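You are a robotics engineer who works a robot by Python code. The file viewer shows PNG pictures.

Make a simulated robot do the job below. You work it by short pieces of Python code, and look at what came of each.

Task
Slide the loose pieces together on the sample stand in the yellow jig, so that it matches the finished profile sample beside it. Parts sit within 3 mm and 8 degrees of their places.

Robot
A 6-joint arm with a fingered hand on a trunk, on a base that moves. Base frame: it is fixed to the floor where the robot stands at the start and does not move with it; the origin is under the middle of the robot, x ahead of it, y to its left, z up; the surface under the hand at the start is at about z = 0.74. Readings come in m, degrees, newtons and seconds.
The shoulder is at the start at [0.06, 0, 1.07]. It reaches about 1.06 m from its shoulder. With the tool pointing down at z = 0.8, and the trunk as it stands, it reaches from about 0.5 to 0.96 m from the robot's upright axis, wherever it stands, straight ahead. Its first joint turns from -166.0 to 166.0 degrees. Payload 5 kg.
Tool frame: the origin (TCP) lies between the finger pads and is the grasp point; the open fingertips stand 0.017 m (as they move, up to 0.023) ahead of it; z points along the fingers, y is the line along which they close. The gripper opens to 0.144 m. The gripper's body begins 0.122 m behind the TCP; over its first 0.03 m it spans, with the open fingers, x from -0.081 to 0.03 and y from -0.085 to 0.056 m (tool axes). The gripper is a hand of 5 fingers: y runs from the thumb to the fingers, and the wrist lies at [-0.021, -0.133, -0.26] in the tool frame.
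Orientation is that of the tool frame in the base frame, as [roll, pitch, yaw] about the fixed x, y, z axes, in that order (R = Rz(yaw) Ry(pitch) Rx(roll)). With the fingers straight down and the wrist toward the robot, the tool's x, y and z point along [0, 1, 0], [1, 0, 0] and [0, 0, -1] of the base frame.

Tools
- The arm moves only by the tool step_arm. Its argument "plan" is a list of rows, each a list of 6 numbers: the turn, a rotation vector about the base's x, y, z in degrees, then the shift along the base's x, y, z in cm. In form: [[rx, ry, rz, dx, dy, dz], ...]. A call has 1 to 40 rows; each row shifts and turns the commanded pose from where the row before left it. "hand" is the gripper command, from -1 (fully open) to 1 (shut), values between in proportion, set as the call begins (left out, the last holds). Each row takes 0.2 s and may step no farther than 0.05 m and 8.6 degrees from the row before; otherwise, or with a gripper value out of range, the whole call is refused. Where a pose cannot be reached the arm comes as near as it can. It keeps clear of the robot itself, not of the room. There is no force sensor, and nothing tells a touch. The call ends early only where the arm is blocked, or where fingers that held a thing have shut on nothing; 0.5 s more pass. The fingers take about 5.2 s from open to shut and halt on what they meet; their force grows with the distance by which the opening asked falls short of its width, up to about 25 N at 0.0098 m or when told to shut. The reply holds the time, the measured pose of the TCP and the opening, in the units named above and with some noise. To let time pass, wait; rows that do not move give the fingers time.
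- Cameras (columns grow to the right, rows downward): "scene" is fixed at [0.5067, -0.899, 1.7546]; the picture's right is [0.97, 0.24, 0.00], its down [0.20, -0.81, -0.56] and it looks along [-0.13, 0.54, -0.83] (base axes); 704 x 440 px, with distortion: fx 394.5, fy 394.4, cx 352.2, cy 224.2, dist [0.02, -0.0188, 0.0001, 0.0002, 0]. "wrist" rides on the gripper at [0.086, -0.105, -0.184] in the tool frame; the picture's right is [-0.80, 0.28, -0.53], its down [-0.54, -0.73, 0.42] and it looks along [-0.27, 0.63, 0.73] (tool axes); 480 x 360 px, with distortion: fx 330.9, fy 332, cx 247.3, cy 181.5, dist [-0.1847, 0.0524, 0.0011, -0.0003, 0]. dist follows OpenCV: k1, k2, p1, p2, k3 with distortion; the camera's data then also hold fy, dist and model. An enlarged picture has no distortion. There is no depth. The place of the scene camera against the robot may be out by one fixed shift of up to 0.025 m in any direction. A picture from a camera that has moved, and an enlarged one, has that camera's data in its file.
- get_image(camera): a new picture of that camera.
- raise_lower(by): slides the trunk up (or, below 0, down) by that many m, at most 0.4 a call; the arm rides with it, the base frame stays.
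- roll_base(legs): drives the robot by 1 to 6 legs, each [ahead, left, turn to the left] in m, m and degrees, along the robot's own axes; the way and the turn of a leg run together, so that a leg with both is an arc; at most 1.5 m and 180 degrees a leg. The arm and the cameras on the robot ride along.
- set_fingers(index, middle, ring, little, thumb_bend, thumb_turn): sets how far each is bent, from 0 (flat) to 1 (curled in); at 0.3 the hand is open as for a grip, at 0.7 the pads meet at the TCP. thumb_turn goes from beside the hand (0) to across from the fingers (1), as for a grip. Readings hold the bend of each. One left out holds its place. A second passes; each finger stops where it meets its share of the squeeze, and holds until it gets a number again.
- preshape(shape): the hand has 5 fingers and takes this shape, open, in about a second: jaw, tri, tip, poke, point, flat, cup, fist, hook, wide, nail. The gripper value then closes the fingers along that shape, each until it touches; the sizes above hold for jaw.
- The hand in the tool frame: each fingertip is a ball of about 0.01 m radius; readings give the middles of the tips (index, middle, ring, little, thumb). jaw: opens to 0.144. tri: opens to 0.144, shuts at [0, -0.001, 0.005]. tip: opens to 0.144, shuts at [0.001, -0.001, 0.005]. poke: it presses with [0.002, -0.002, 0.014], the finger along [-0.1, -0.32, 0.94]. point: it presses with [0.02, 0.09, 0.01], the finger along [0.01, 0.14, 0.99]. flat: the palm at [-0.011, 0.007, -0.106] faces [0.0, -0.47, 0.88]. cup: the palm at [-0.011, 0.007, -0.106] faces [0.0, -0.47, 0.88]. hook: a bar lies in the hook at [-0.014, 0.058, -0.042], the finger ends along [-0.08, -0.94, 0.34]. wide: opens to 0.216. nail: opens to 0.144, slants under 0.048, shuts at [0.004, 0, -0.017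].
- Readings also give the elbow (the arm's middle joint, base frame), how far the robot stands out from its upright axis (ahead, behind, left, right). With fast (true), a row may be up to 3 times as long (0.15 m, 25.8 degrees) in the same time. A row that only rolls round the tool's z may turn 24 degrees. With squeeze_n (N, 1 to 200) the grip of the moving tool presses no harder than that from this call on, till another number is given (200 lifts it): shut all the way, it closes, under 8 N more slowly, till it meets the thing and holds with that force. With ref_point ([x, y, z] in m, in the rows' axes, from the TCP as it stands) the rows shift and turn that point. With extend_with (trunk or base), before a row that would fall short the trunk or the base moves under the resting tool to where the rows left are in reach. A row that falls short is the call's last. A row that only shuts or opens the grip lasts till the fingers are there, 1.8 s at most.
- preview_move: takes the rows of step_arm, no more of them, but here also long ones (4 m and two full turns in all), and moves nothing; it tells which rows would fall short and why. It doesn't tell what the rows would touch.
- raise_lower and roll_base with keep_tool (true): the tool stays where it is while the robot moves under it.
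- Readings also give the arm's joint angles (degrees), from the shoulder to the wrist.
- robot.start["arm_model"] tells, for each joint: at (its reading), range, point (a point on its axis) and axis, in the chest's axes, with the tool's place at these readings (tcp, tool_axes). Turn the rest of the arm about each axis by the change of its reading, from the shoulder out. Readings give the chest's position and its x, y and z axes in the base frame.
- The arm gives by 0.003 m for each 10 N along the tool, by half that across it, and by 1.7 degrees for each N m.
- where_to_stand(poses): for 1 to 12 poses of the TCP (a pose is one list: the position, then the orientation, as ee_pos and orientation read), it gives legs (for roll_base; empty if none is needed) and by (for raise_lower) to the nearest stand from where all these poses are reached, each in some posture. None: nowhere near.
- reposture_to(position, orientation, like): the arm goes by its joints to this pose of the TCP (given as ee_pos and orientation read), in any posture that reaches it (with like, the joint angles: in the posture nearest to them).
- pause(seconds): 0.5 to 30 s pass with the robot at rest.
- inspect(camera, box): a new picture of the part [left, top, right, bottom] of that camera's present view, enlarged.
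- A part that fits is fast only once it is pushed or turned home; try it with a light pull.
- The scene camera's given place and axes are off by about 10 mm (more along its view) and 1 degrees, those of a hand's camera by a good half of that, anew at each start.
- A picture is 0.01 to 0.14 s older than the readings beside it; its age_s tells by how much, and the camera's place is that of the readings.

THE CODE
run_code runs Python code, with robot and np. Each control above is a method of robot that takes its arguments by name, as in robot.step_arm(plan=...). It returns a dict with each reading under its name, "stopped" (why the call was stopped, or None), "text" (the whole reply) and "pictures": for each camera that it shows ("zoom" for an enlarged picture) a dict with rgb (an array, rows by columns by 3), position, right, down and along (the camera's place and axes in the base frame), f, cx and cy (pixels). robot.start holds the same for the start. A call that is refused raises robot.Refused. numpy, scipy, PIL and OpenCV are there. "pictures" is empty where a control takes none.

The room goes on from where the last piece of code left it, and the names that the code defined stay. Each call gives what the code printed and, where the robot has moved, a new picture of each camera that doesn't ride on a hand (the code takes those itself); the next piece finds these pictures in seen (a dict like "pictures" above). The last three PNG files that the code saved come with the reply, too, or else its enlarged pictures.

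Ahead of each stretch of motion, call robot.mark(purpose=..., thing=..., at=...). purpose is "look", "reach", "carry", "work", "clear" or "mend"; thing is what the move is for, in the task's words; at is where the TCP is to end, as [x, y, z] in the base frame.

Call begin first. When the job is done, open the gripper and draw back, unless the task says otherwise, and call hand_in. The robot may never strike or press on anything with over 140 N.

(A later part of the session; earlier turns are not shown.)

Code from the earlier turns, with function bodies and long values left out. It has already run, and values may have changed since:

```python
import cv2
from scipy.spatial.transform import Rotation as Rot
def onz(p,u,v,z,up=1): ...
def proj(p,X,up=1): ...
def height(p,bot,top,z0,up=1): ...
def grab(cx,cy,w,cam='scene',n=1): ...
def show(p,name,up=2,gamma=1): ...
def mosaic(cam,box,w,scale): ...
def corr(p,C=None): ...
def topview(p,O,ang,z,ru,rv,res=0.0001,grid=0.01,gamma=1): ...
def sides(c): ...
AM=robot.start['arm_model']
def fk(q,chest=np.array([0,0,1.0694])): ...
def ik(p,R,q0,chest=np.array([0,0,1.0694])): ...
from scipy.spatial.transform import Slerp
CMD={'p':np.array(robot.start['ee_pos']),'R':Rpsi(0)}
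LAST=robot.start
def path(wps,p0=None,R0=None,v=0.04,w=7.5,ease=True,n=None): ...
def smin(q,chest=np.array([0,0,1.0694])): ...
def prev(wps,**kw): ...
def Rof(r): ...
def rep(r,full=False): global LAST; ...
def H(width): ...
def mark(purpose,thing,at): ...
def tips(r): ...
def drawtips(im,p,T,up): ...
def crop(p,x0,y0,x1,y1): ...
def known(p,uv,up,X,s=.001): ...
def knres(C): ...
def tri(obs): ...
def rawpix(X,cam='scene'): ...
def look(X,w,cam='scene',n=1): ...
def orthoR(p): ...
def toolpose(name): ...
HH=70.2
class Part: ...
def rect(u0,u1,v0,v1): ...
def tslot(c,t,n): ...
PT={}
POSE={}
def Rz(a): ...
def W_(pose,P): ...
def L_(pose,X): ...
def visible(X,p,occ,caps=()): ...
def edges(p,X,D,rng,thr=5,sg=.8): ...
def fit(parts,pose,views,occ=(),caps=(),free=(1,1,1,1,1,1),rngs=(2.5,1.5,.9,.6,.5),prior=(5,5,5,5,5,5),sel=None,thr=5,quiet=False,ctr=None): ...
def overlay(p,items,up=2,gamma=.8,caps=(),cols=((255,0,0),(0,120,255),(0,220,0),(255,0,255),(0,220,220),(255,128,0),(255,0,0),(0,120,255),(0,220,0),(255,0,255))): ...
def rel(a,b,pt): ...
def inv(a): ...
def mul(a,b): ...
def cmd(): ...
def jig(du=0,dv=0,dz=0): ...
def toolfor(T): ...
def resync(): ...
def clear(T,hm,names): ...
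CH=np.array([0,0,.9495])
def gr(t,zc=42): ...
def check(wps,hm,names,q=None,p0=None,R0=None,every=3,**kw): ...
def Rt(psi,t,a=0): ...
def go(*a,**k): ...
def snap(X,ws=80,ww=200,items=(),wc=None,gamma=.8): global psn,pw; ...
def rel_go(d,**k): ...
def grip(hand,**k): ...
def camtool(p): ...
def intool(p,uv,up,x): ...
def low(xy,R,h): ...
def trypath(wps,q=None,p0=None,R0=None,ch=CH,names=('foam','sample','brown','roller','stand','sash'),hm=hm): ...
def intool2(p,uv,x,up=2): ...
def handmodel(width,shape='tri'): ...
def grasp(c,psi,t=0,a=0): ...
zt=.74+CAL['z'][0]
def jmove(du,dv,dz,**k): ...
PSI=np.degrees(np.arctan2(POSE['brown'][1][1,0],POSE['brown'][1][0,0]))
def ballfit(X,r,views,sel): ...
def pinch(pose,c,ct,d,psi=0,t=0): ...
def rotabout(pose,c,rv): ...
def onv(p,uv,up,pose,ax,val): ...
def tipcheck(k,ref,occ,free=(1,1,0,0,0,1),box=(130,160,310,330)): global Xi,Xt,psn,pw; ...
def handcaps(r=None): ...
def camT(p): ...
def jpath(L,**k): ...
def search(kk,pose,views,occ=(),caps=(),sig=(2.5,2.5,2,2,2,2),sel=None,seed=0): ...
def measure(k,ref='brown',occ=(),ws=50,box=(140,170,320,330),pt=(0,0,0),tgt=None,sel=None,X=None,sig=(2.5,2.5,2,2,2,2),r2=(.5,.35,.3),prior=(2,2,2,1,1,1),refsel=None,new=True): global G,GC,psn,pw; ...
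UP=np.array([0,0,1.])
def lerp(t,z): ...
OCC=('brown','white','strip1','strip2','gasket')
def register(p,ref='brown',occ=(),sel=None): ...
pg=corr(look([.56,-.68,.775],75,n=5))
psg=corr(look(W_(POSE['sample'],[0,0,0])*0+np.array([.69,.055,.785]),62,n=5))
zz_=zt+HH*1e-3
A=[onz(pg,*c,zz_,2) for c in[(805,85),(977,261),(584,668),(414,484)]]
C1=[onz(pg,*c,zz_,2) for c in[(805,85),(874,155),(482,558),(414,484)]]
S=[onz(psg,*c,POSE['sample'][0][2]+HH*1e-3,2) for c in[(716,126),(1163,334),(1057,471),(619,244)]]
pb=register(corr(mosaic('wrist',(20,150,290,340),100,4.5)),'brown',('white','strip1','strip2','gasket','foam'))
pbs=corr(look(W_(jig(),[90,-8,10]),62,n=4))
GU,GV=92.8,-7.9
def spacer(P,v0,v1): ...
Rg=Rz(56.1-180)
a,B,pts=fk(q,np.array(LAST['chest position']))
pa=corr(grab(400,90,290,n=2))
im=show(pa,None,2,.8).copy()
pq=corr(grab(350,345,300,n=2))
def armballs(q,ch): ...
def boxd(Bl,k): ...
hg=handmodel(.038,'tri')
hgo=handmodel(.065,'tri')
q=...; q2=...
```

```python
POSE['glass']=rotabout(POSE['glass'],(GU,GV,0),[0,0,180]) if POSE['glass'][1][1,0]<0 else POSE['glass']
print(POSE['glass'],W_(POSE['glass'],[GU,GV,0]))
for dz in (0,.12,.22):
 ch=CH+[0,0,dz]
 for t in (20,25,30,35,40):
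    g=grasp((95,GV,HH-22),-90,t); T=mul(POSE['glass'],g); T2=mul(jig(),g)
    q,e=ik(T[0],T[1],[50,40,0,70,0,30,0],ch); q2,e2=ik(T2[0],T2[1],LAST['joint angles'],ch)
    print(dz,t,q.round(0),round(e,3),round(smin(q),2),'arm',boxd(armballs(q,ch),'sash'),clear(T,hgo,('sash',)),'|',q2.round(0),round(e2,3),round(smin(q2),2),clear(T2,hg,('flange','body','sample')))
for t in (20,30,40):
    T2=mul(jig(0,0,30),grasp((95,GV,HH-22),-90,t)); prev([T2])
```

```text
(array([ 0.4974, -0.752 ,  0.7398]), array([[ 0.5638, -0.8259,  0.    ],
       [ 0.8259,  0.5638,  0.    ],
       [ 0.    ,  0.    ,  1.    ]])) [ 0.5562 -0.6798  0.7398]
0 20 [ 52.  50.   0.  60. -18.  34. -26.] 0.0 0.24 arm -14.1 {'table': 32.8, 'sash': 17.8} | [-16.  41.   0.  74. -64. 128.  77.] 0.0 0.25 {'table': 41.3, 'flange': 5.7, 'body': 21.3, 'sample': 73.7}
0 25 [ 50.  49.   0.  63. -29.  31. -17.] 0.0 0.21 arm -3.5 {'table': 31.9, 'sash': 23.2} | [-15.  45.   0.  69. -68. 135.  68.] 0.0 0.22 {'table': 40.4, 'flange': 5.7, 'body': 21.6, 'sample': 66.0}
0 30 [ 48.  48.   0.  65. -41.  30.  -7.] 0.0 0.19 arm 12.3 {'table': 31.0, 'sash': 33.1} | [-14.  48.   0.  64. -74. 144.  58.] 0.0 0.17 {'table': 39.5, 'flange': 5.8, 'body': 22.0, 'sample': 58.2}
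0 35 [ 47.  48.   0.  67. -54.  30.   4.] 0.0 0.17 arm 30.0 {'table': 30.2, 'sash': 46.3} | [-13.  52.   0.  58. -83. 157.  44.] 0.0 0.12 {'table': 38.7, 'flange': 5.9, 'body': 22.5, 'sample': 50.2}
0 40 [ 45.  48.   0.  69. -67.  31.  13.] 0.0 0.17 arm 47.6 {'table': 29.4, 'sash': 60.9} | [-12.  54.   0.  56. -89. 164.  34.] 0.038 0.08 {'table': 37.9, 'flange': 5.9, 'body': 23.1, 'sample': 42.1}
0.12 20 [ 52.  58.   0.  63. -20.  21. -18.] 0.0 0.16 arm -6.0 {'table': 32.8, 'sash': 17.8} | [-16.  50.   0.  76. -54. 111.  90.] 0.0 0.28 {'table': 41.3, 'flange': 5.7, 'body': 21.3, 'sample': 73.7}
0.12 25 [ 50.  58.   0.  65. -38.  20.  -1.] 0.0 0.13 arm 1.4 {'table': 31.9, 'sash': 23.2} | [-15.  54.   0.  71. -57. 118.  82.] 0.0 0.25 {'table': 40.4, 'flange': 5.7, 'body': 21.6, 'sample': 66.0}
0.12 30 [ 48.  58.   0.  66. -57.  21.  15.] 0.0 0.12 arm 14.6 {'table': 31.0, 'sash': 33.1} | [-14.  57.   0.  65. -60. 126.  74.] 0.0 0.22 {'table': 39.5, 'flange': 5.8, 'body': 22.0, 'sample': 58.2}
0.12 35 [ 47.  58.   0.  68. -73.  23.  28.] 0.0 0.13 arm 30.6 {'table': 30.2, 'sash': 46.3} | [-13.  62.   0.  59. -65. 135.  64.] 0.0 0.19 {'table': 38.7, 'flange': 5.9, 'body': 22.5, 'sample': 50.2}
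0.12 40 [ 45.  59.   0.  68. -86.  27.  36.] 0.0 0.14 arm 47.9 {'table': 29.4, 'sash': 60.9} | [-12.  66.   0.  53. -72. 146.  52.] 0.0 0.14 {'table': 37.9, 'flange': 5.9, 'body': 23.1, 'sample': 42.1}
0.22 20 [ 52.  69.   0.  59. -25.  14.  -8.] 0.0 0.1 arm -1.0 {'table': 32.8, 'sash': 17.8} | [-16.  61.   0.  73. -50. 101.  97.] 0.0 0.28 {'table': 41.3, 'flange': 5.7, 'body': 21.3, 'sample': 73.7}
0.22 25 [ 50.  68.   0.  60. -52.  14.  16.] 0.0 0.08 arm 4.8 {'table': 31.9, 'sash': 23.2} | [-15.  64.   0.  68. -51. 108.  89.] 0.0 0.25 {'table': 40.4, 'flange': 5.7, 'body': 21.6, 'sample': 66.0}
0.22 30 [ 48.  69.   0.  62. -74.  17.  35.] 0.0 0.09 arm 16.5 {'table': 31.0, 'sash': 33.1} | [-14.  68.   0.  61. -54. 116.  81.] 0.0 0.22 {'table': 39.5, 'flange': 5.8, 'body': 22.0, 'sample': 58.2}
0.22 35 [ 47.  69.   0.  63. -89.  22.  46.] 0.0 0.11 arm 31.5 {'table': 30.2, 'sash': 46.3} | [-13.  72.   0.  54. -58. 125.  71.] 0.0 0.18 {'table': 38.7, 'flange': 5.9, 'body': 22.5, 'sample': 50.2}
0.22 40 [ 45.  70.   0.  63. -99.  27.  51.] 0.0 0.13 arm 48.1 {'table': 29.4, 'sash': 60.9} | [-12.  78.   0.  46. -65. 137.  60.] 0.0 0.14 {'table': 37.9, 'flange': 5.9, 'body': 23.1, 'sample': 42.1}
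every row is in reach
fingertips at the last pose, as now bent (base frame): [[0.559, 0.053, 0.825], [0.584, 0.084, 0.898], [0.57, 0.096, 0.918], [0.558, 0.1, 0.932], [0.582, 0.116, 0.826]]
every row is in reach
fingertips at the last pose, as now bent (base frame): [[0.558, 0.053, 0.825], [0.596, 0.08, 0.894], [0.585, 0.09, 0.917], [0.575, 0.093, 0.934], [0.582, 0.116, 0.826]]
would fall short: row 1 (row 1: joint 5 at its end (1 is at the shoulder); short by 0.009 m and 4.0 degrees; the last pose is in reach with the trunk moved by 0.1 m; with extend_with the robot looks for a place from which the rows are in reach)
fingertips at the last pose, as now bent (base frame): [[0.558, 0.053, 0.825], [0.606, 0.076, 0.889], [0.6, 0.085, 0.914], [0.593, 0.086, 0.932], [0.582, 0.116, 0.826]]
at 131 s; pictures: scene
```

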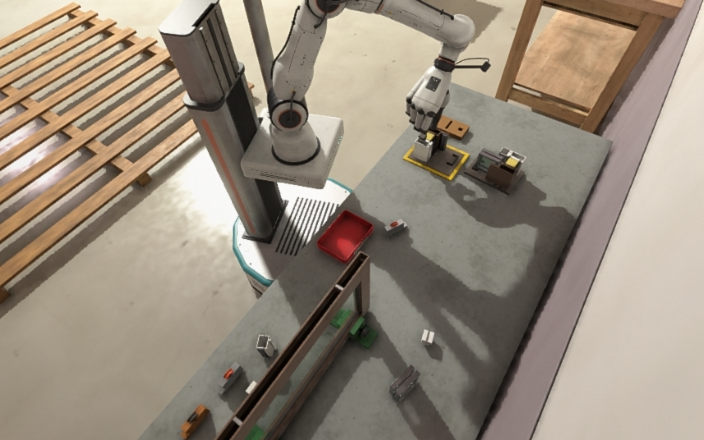

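```python
def sim(wps,q,p0,R0,ch,hm,names=('sash','sample','block','body','flange','roller'),**kw):
    rows,p,r=path(wps,p0,R0,**kw); sm=1; dq=0; cl={}; q=np.array(q,float); q6=[]
    for i in range(len(p)):
        q1,e=ik(p[i],r[i].as_matrix(),q,ch)
        if e>1e-3: print('FAIL',i,p[i],q1.round(0)); return q1
        if i: dq=max(dq,np.abs(q1-q).max())
        q=q1; sm=min(sm,smin(q)); c=clear((p[i],r[i].as_matrix()),hm,names); c['arm']=boxd(armballs(q,ch),'sash'); q6.append(q[5])
        for k,v in c.items(): cl[k]=min(cl.get(k,999),v)
    print(len(rows),'rows',q.round(0),'smin',round(sm,2),'dq',round(dq),'q6',round(min(q6)),round(max(q6)),{k:v for k,v in cl.items() if v<50}); return q
pbd=corr(look([.215,-.67,.775],60,n=5)); show(pbd,'a.png',2,1)
Rb=Rz(188); POSE['bead']=(np.array([.215,-.67,zt])-Rb@[.065,-.0476,0],Rb)
gG=grasp((95.5,GV,HH-26),-90,35)
def gpose(x,y,h,yaw): R=Rz(yaw); return (np.array([x,y,zt+h])-R@[GU*1e-3,GV*1e-3,0],R)
for dz in (.07,.1,.13):
    ch=CH+[0,0,dz]; print(dz); T=mul(POSE['glass'],gG); pre=(T[0]-T[1][:,2]*.075,T[1])
    p0=CMD['p']+UP*dz
    q=sim([([.66,-.25,.92],Slerp([0,1],Rot.from_matrix([CMD['R'],T[1]]))(.55).as_matrix()),pre],LAST['joint angles'],p0,CMD['R'],ch,hgo)
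    q=sim([T],q,*pre,ch,hgo,v=.015)
    L=[mul(a,gG) for a in (gpose(.5562,-.6798,.018,55.7),gpose(.68,-.59,.03,50),gpose(.69,-.40,.03,30),gpose(.58,-.08,.03,-10),jig(8,-30,18),jig(0,-3,14))]
    q=sim(L,q,*T,ch,hg,v=.018)
    for t in (0,-15):
        gB=grasp((67,-45.3,HH-18),90,t); TB=mul(POSE['bead'],gB)
        qb=sim([(L[-1][0]+UP*.07,None),([.42,-.28,.9],Slerp([0,1],Rot.from_matrix([L[-1][1],TB[1]]))(.6).as_matrix()),([.26,-.5,.88],TB[1]),(TB[0]+UP*.05,None),TB],q,*L[-1],ch,hgo)
        TP=mul(jig(0,0,77),gB)
        qb=sim([(TB[0]+UP*.02,None),([.27,-.5,.86],Rt(-50,t)),([.42,-.28,.88],Rt(5,t)),TP,(TP[0]-UP*.045,None)],qb,*TB,ch,hg,v=.018,w=5)
```

```text
0.07
20 rows [ 43.  48.   0.  70. -61.  31.  12.] smin 0.18 dq 8 q6 31 108 {}
6 rows [ 47.  54.   0.  68. -65.  25.  18.] smin 0.14 dq 2 q6 25 31 {'table': 26.2, 'sash': 46.6, 'arm': 30.6}
57 rows [-13.  56.   0.  60. -71. 143.  56.] smin 0.14 dq 3 q6 25 143 {'table': 26.2, 'sash': 46.5, 'sample': 47.2, 'block': 35.6, 'body': 23.0, 'flange': 6.4, 'arm': 30.6}
29 rows [ 78.  32.   0.  99. -15.  14.  11.] smin 0.11 dq 10 q6 14 158 {'table': 40.9, 'body': 23.0, 'flange': 6.7}
56 rows [   9.   14.    0.  119.   34.   59. -129.] smin 0.11 dq 10 q6 14 63 {'table': 40.9, 'sash': 39.2, 'body': 3.1, 'flange': 15.9}
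29 rows [ 85.  34.   0.  99.  50.  20. -52.] smin 0.08 dq 37 q6 13 157 {'table': 37.8, 'body': 23.0, 'flange': 6.7}
56 rows [  11.   25.    0.  107.   23.   76. -122.] smin 0.12 dq 4 q6 20 80 {'table': 37.8, 'sash': 35.5, 'body': 6.2, 'flange': 13.3}
0.1
20 rows [ 43.  50.   0.  71. -65.  29.  18.] smin 0.16 dq 7 q6 29 108 {}
6 rows [ 47.  56.   0.  68. -71.  24.  25.] smin 0.13 dq 2 q6 24 29 {'table': 26.2, 'sash': 46.6, 'arm': 30.7}
57 rows [-13.  59.   0.  60. -68. 138.  61.] smin 0.13 dq 3 q6 24 138 {'table': 26.2, 'sash': 46.5, 'sample': 47.2, 'block': 35.6, 'body': 23.0, 'flange': 6.4, 'arm': 30.7}
29 rows [ 78.  35.   0.  99. -18.  10.  15.] smin 0.08 dq 12 q6 10 150 {'table': 40.9, 'body': 23.0, 'flange': 6.7}
56 rows [   9.   18.    0.  120.   38.   56. -132.] smin 0.08 dq 12 q6 10 60 {'table': 40.9, 'sash': 39.2, 'body': 3.1, 'flange': 15.9}
29 rows [ 85.  37.   0.  99.  60.  18. -62.] smin 0.05 dq 59 q6 8 150 {'table': 37.8, 'body': 23.0, 'flange': 6.7}
56 rows [  11.   28.    0.  107.   26.   73. -124.] smin 0.11 dq 4 q6 18 77 {'table': 37.8, 'sash': 35.5, 'body': 6.2, 'flange': 13.3}
0.13
20 rows [ 43.  52.   0.  71. -70.  28.  24.] smin 0.15 dq 7 q6 28 108 {}
6 rows [ 47.  59.   0.  67. -76.  23.  31.] smin 0.12 dq 2 q6 23 28 {'table': 26.2, 'sash': 46.6, 'arm': 30.8}
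57 rows [-13.  61.   0.  60. -65. 134.  64.] smin 0.12 dq 3 q6 23 134 {'table': 26.2, 'sash': 46.5, 'sample': 47.2, 'block': 35.6, 'body': 23.0, 'flange': 6.4, 'arm': 30.8}
29 rows [ 78.  38.   0.  99. -24.   7.  24.] smin 0.05 dq 17 q6 7 144 {'table': 40.9, 'body': 23.0, 'flange': 6.7}
56 rows [   9.   21.    0.  121.   42.   53. -136.] smin 0.05 dq 15 q6 7 57 {'table': 40.9, 'sash': 39.2, 'body': 3.1, 'flange': 15.9}
29 rows [  85.   40.    0.   99. -101.  -17.  116.] smin 0.02 dq 61 q6 -19 144 {'table': 37.8, 'body': 23.0, 'flange': 6.7}
56 rows [  11.   31.    0.  108. -114.  -70.   93.] smin 0.1 dq 5 q6 -74 -17 {'table': 37.8, 'sash': 35.5, 'body': 6.2, 'flange': 13.3}
at 131 s; pictures: a.png
```

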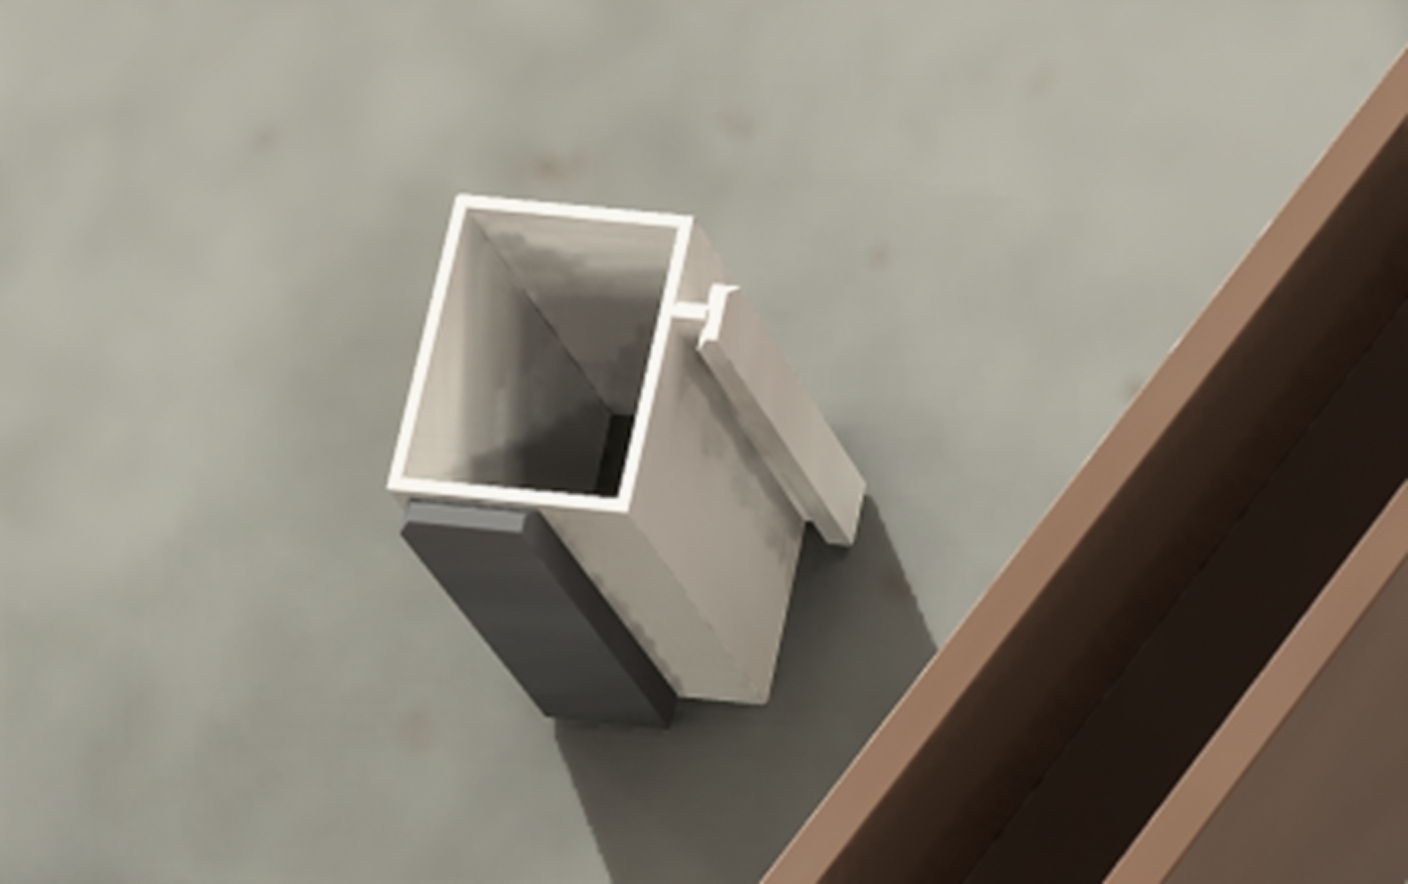

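```python
mark('clear','foam core',CMD['p']+UP*.1)
r=rep(robot.raise_lower(by=.10)); CMD['p']=CMD['p']+UP*.1; CH=CH+UP*.1
print(r['chest position'],r['joint angles'],np.array(r['ee_pos'])-CMD['p'])
TG=mul(POSE['glass'],gG)
mark('reach','glass unit',TG[0])
r=rep(robot.preshape(shape='tri')); print(r['fingertips'])
pre=(TG[0]-TG[1][:,2]*.085,TG[1])
wp=[([.66,-.25,.92],Slerp([0,1],Rot.from_matrix([CMD['R'],TG[1]]))(.55).as_matrix()),pre]
prev(wp+[TG]); q=sim(wp,LAST['joint angles'],CMD['p'],CMD['R'],CH,handmodel(.1,'tri'),v=.035)
```

```text
t 132.4 pos [0.4985, 0.0987, 0.9409] err mm [  0.2  -0.5 100.5] deg [-0.25  0.19  0.14] grip 0.0439 stopped None
[0.0007, 0.002, 1.0507] [-26.0, 18.3, 0.0, 102.0, -58.4, 108.4, 109.6] [ 0.0002 -0.0005  0.0005]
t 133.3 pos [0.4986, 0.0987, 0.9413] err mm [ 0.3 -0.5  0.9] deg [-0.15  0.15  0.14] grip 0.1335 stopped None
[[0.012, 0.0799, 0.005], [-0.0124, 0.0739, 0.0058], [-0.0353, -0.0098, -0.0777], [-0.0521, -0.0121, -0.0884], [0.0002, -0.0804, 0.0032]]
every row is in reach
fingertips at the last pose, as now bent (base frame): [[0.631, -0.715, 0.776], [0.616, -0.731, 0.79], [0.56, -0.657, 0.871], [0.554, -0.662, 0.889], [0.491, -0.631, 0.785]]
23 rows [ 43.  49.   0.  71. -64.  30.  17.] smin 0.17 dq 6 q6 30 108 {}
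at 133 s; pictures: scene
```

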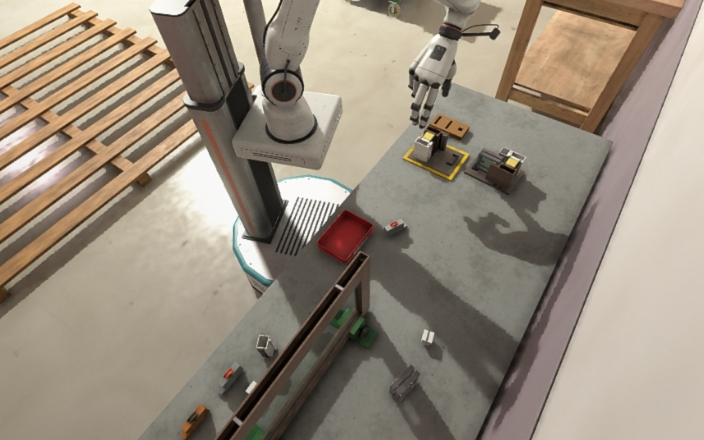

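```python
r=go(wp,hand=H(.068),v=.035); print(r['fingertips'],r['joint angles'])
p=robot.get_image(camera='wrist')['pictures']['wrist']; p['cam']='wrist'
show(overlay(corr(p),['sash','glass'],2,.8,handcaps()),'c.png',1)
pw=corr(look(W_(POSE['glass'],[GU,GV,40]),200,'wrist',n=2)); show(overlay(pw,['glass',('pane',POSE['glass'])],2.5,.8,handcaps()),'a.png',1)
def armshot(name,cx=400,cy=290,w=330):
    pa=corr(grab(cx,cy,w,n=2)); im=overlay(pa,['sash'],2,.8)
    for c in armballs(LAST['joint angles'],np.array(LAST['chest position']))[[12,15,18,21,-1]]:
        X=c[:3]; u,v=proj(pa,np.array([X]),2)[0]; cv2.circle(im,(int(u),int(v)),int(c[3]*2*pa['f']/((X-pa['position'])@pa['along'])),(0,120,255),1)
    drawtips(im,pa,tips(LAST)[[0,1,4]],2); show(im,name,1)
armshot('b.png',400,310,380)
```

```text
t 141.0 pos [0.5898, -0.6344, 0.8559] err mm [ 2.6  0.9 -1.6] deg [0.18 0.27 0.09] grip 0.0674 stopped None
[[0.0119, 0.0441, 0.0063], [-0.0135, 0.0444, 0.0051], [-0.0353, -0.0098, -0.0788], [-0.0521, -0.0121, -0.0884], [0.0001, -0.0444, 0.0041]] [42.4, 48.7, 0.0, 71.4, -65.0, 30.0, 17.5]
at 141 s; pictures: scene, c.png, a.png, b.png
```

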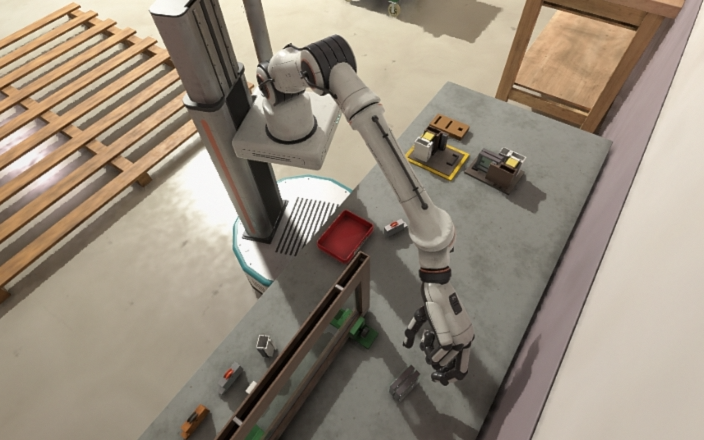

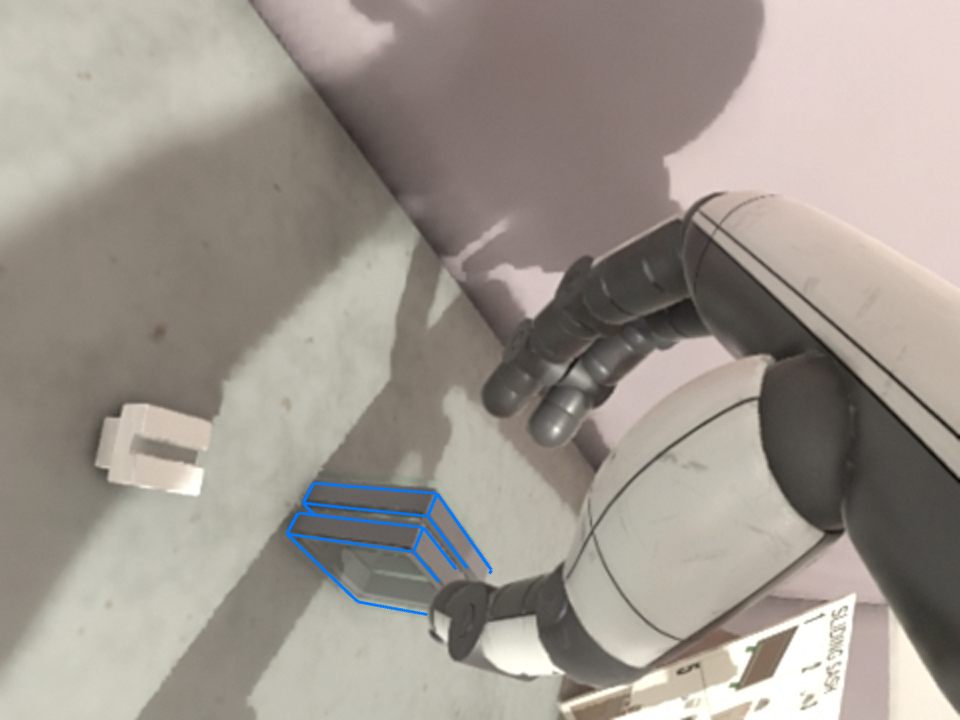

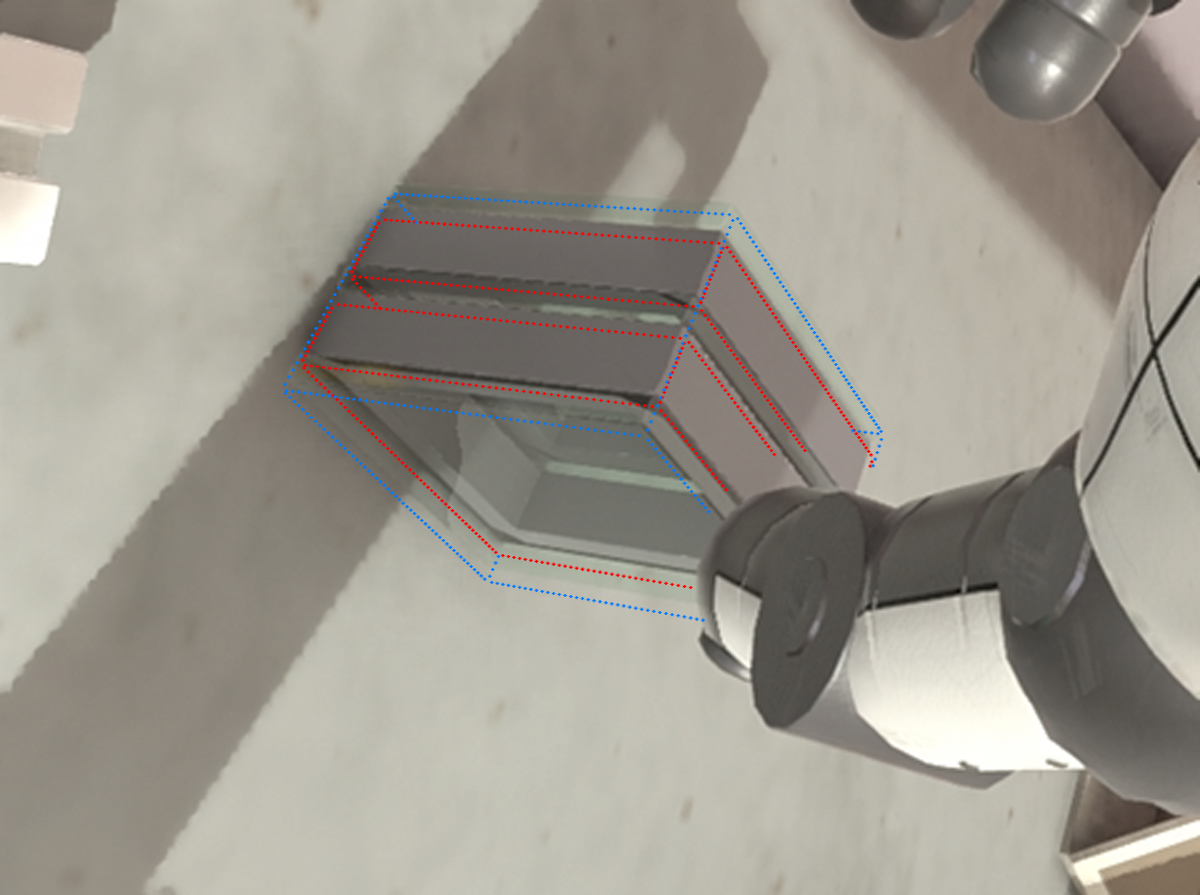

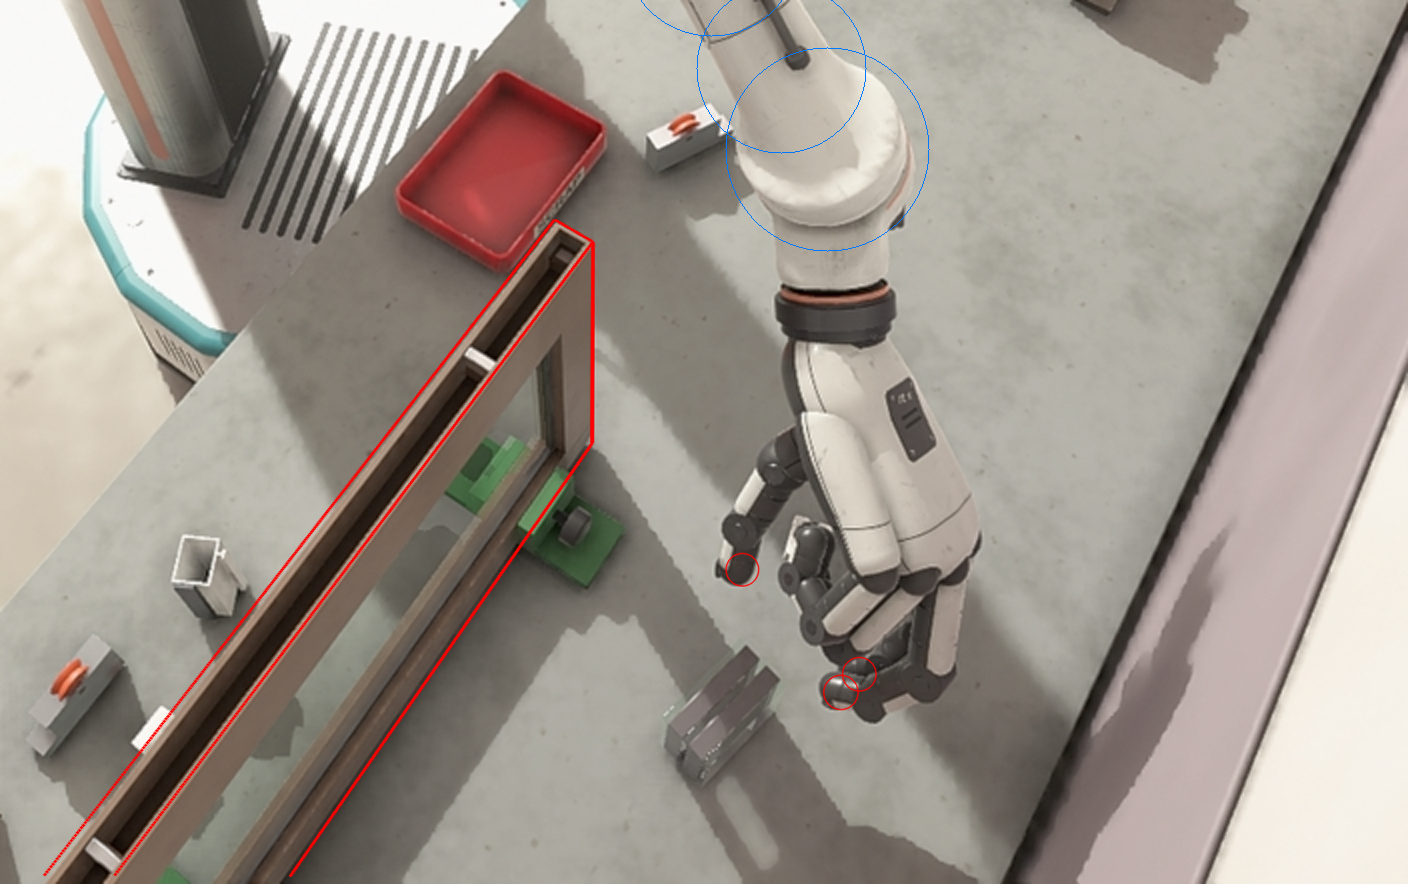

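```python
caps=handcaps()
Gw=search('glass',POSE['glass'],[pw],(),caps,(2.5,2.5,1.,1e-3,1e-3,1.))
Gw=fit('glass',Gw,[pw],(),caps,free=(1,1,1,0,0,1),rngs=(1,.6,.4),thr=3)
print(L_(Gw,tips(LAST)[[0,1,4]]).round(1),L_(POSE['glass'],tips(LAST)[[0,1,4]]).round(1))
print('wanted',L_(POSE['glass'],np.array(LAST['fingertips'])[[0,1,4]]@CMD['R'].T+CMD['p']).round(1))
show(overlay(pw,[('glass',Gw),('pane',Gw)],2.5,.8,caps),'a.png',1)
z=grab(360,320,170,'wrist'); show(np.ascontiguousarray(np.rot90(z['rgb'])),'b.png',2)
z=grab(190,270,130,'wrist',n=3); show(z,'c.png',3,.8)
```

```text
search [ 2.84 -0.87  0.67 -0.   -0.    0.51] 0.636
fit [-0.62 -0.36 -0.5   0.02] sd [0.41 0.2  0.27 0.08] n [468] med 0.106
[[152.8 -53.4 103.7]
 [132.7 -53.6 119.3]
 [145.1  35.1 112.8]] [[155.4 -54.1 103.9]
 [135.3 -54.5 119.5]
 [146.9  34.4 113. ]]
wanted [[153.1 -52.5 105.8]
 [133.  -52.8 121.3]
 [144.7  36.  114.3]]
at 141 s; pictures: a.png, b.png, c.png
```

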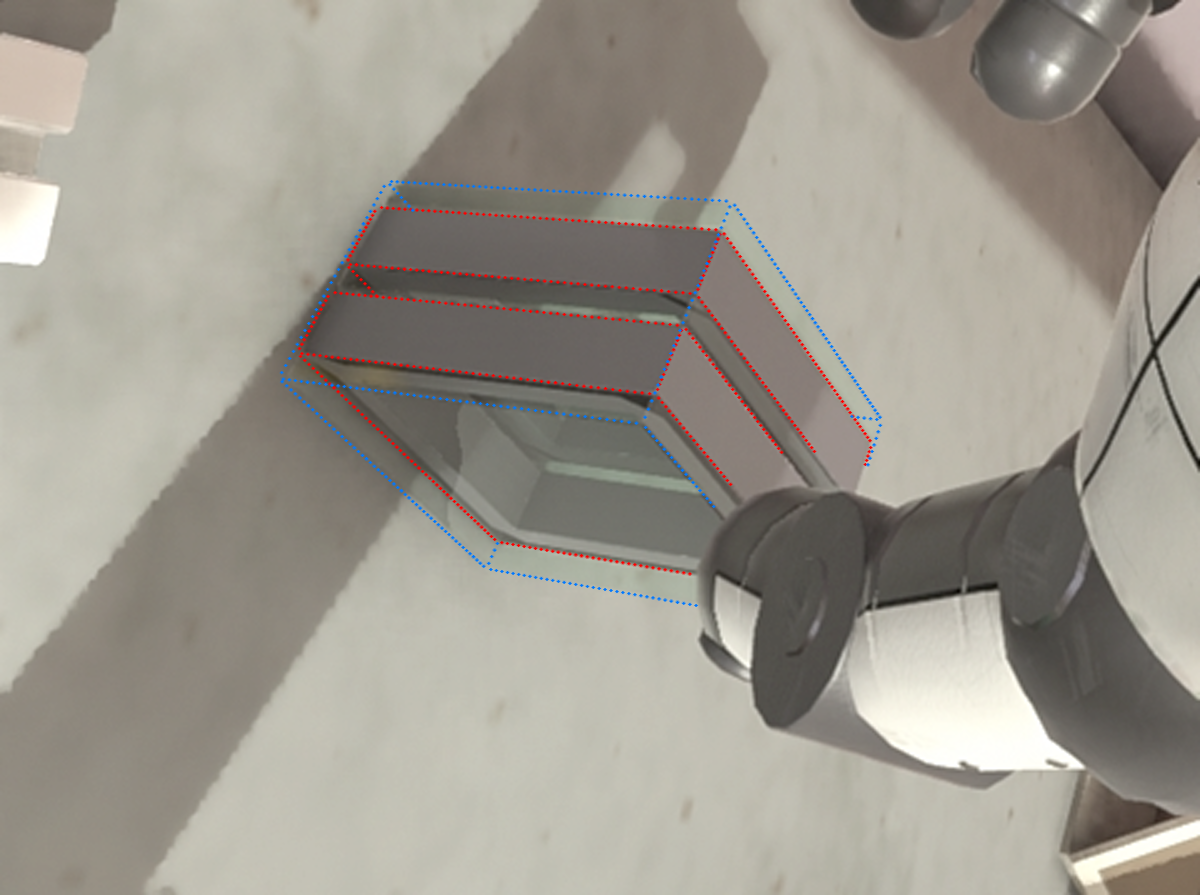

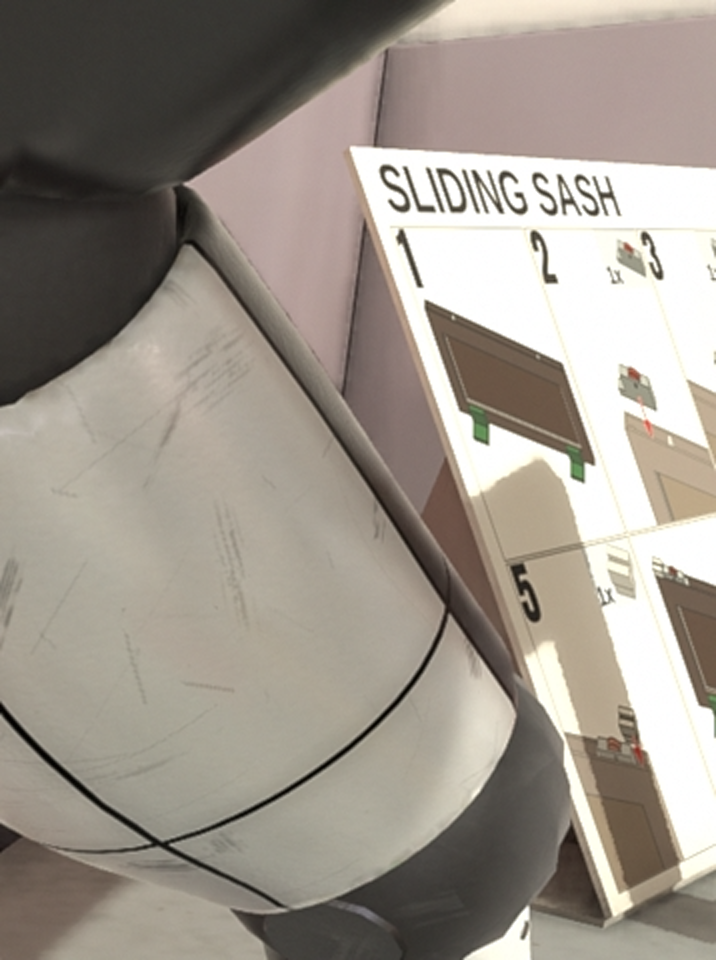

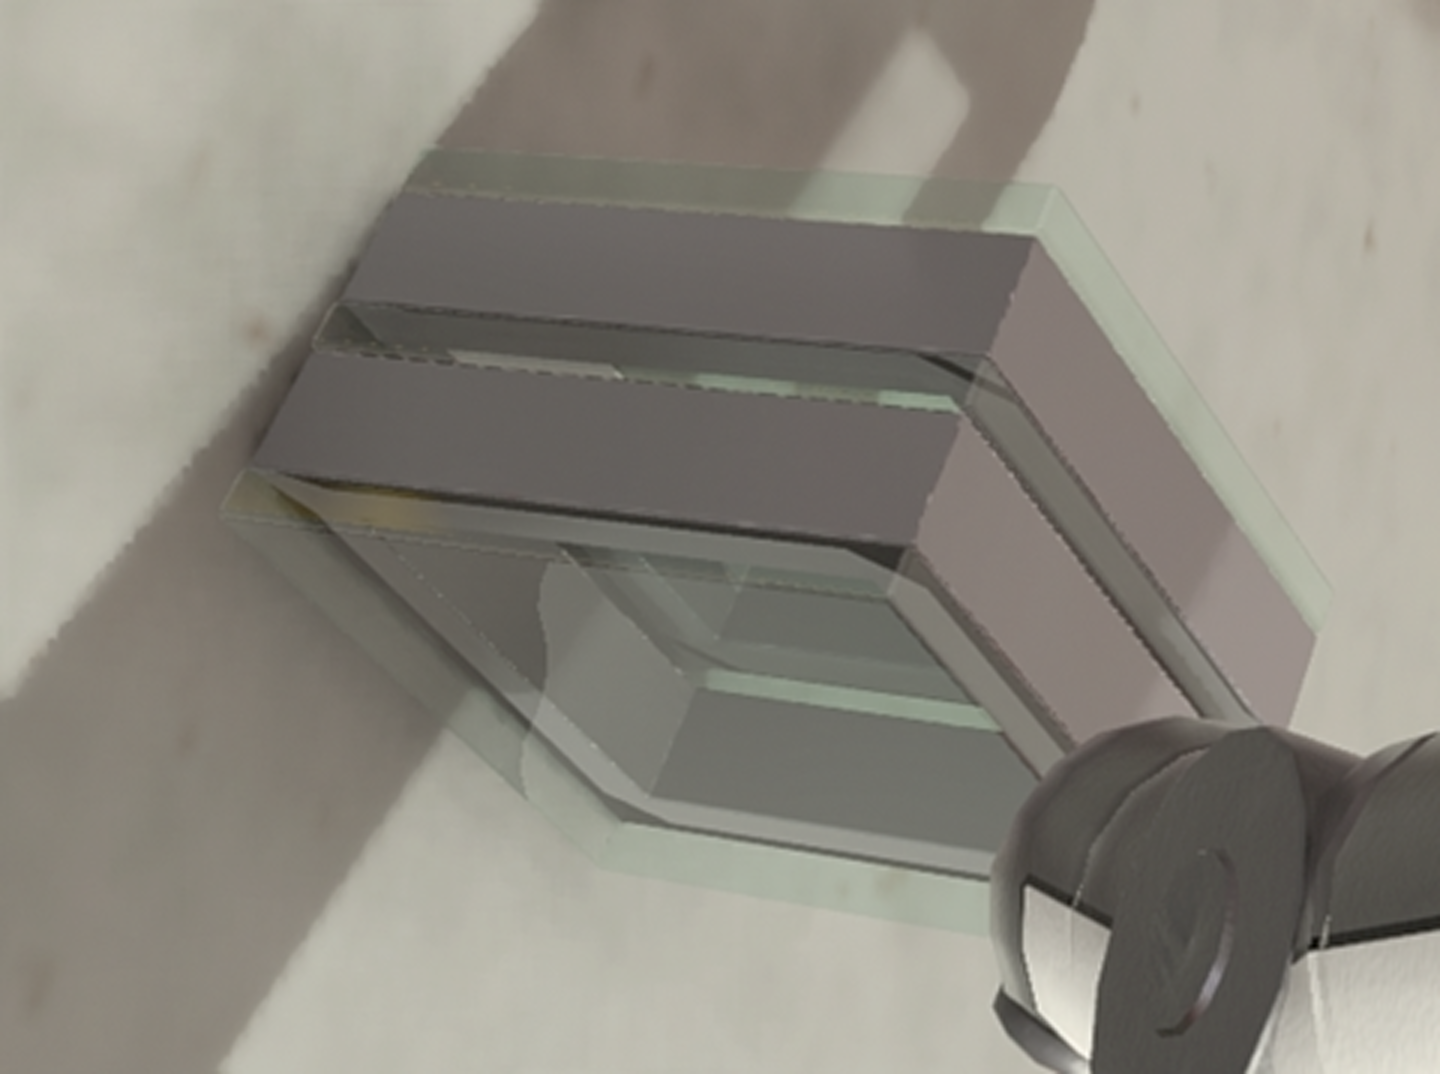

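```python
r=go([(TG[0]+POSE['glass'][1]@[.0003,.0005,.001],TG[1])],v=.014)
snap(W_(POSE['glass'],[GU,GV,40]),110,220,['glass'])
caps=handcaps()
Gw=search('glass',POSE['glass'],[pw],(),caps,(2.5,2.5,1.,1e-3,1e-3,1.))
Gw=fit('glass',Gw,[pw],(),caps,free=(1,1,1,0,0,1),rngs=(1,.6,.4),thr=3)
print(L_(Gw,tips(LAST)[[0,1,4]]).round(1),L_(POSE['glass'],tips(LAST)[[0,1,4]]).round(1))
armshot('c.png',400,310,380)
```

```text
t 142.9 pos [0.5574, -0.6741, 0.7896] err mm [-2.   0.9  0.7] deg [0.23 0.34 0.13] grip 0.0674 stopped None
search [ 1.07 -0.58 -0.43 -0.   -0.    0.61] 0.602
fit [0.05 0.11 0.08 0.2 ] sd [0.28 0.16 0.14 0.09] n [431] med 0.093
[[102.7 -49.3  37.9]
 [ 82.6 -49.5  53.4]
 [ 95.4  39.2  47.1]] [[104.4 -49.7  37.5]
 [ 84.3 -50.1  53.1]
 [ 95.8  38.7  46.7]]
at 143 s; pictures: scene, a.png, b.png, c.png
```

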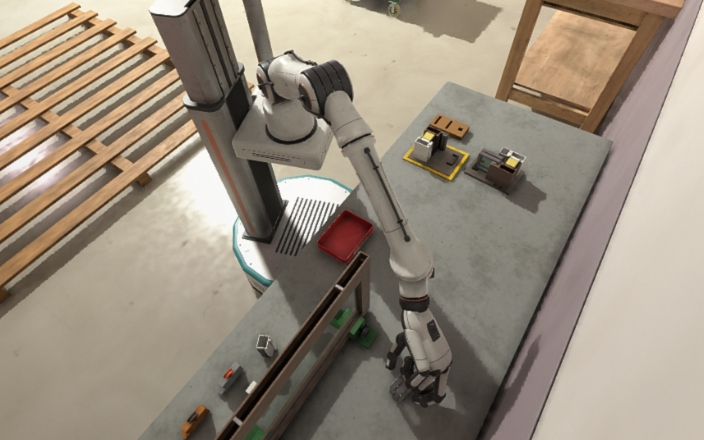

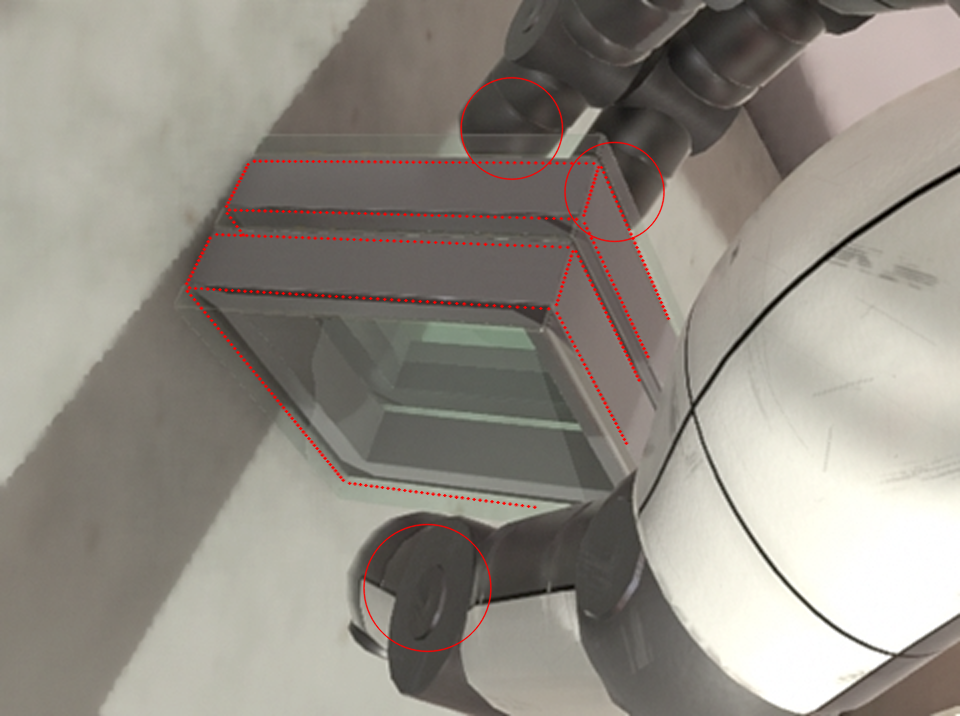

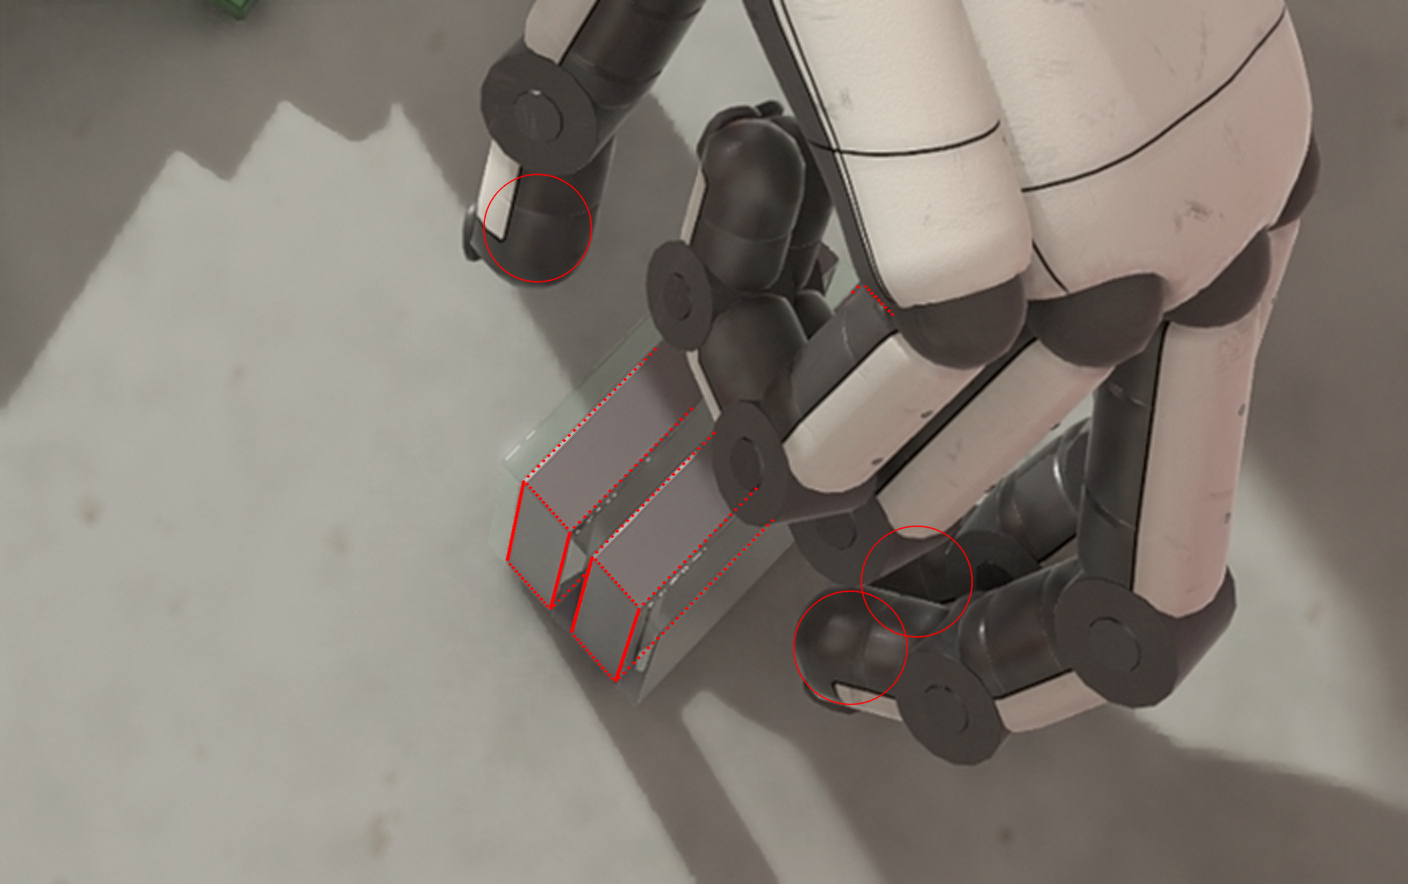

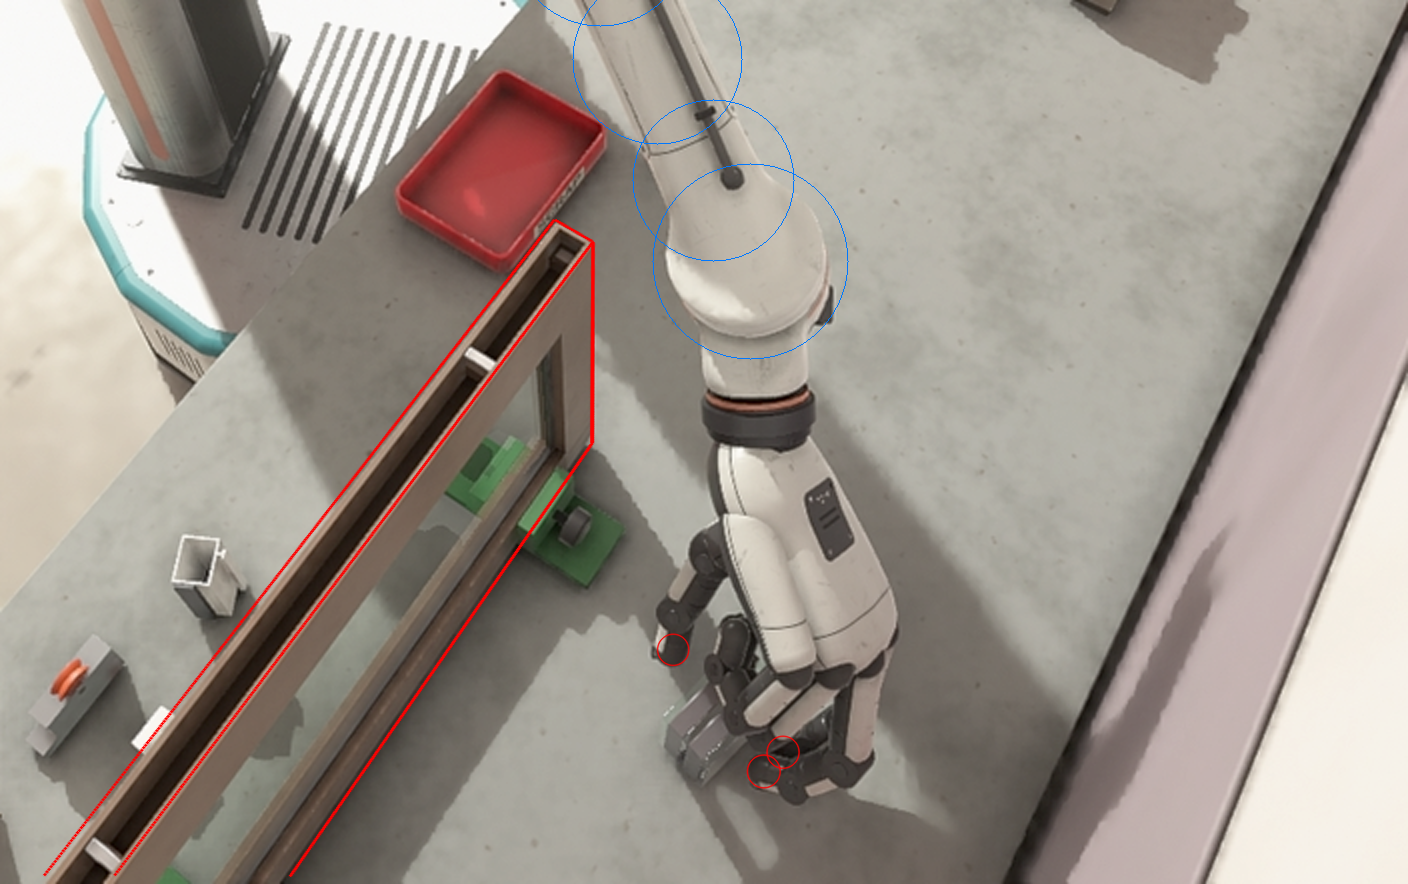

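```python
r=go([(CMD['p']+POSE['glass'][1]@[.0005,-.0018,0],None)],hand=1,squeeze_n=12,n=1,hold=8)
print(r['fingertips'],r['bend'])
snap(W_(POSE['glass'],[GU,GV,40]),110,220,['glass'])
G=mul(inv(cmd()),POSE['glass']); GC=None
caps=handcaps()
Gw=search('glass',POSE['glass'],[pw],(),caps,(2,2,1.,1.5,1.5,1.5))
Gw=fit('glass',Gw,[pw],(),caps,rngs=(1,.6,.4),thr=3)
print(L_(Gw,tips(LAST)[[0,1,4]]).round(1),L_(POSE['glass'],tips(LAST)[[0,1,4]]).round(1))
GC0=mul(inv(camT(pw)),Gw)
```

```text
t 145.2 pos [0.5596, -0.6756, 0.7886] err mm [-1.6  0.1 -0.3] deg [0.1  0.33 0.09] grip 0.0326 stopped None
[[0.0129, 0.025, 0.0056], [-0.0118, 0.0243, 0.0058], [-0.0357, -0.009, -0.0883], [-0.0513, -0.009, -0.0963], [-0.0002, -0.0303, 0.0044]] [0.62, 0.61, 1.0, 1.0, 0.6, 1.0]
search [ 0.41  1.18  0.21 -0.19 -0.41  2.29] 0.631
fit [ 0.22 -0.52 -0.28  0.46 -0.12  1.18] sd [0.35 0.31 0.3  0.19 0.26 0.24] n [404] med 0.11
[[103.3 -34.6  36.8]
 [ 83.2 -32.7  51. ]
 [ 96.6  21.2  45.4]] [[105.6 -33.3  36.7]
 [ 85.2 -32.7  50.7]
 [ 95.4  22.   45.5]]
at 145 s; pictures: scene, a.png, b.png
```

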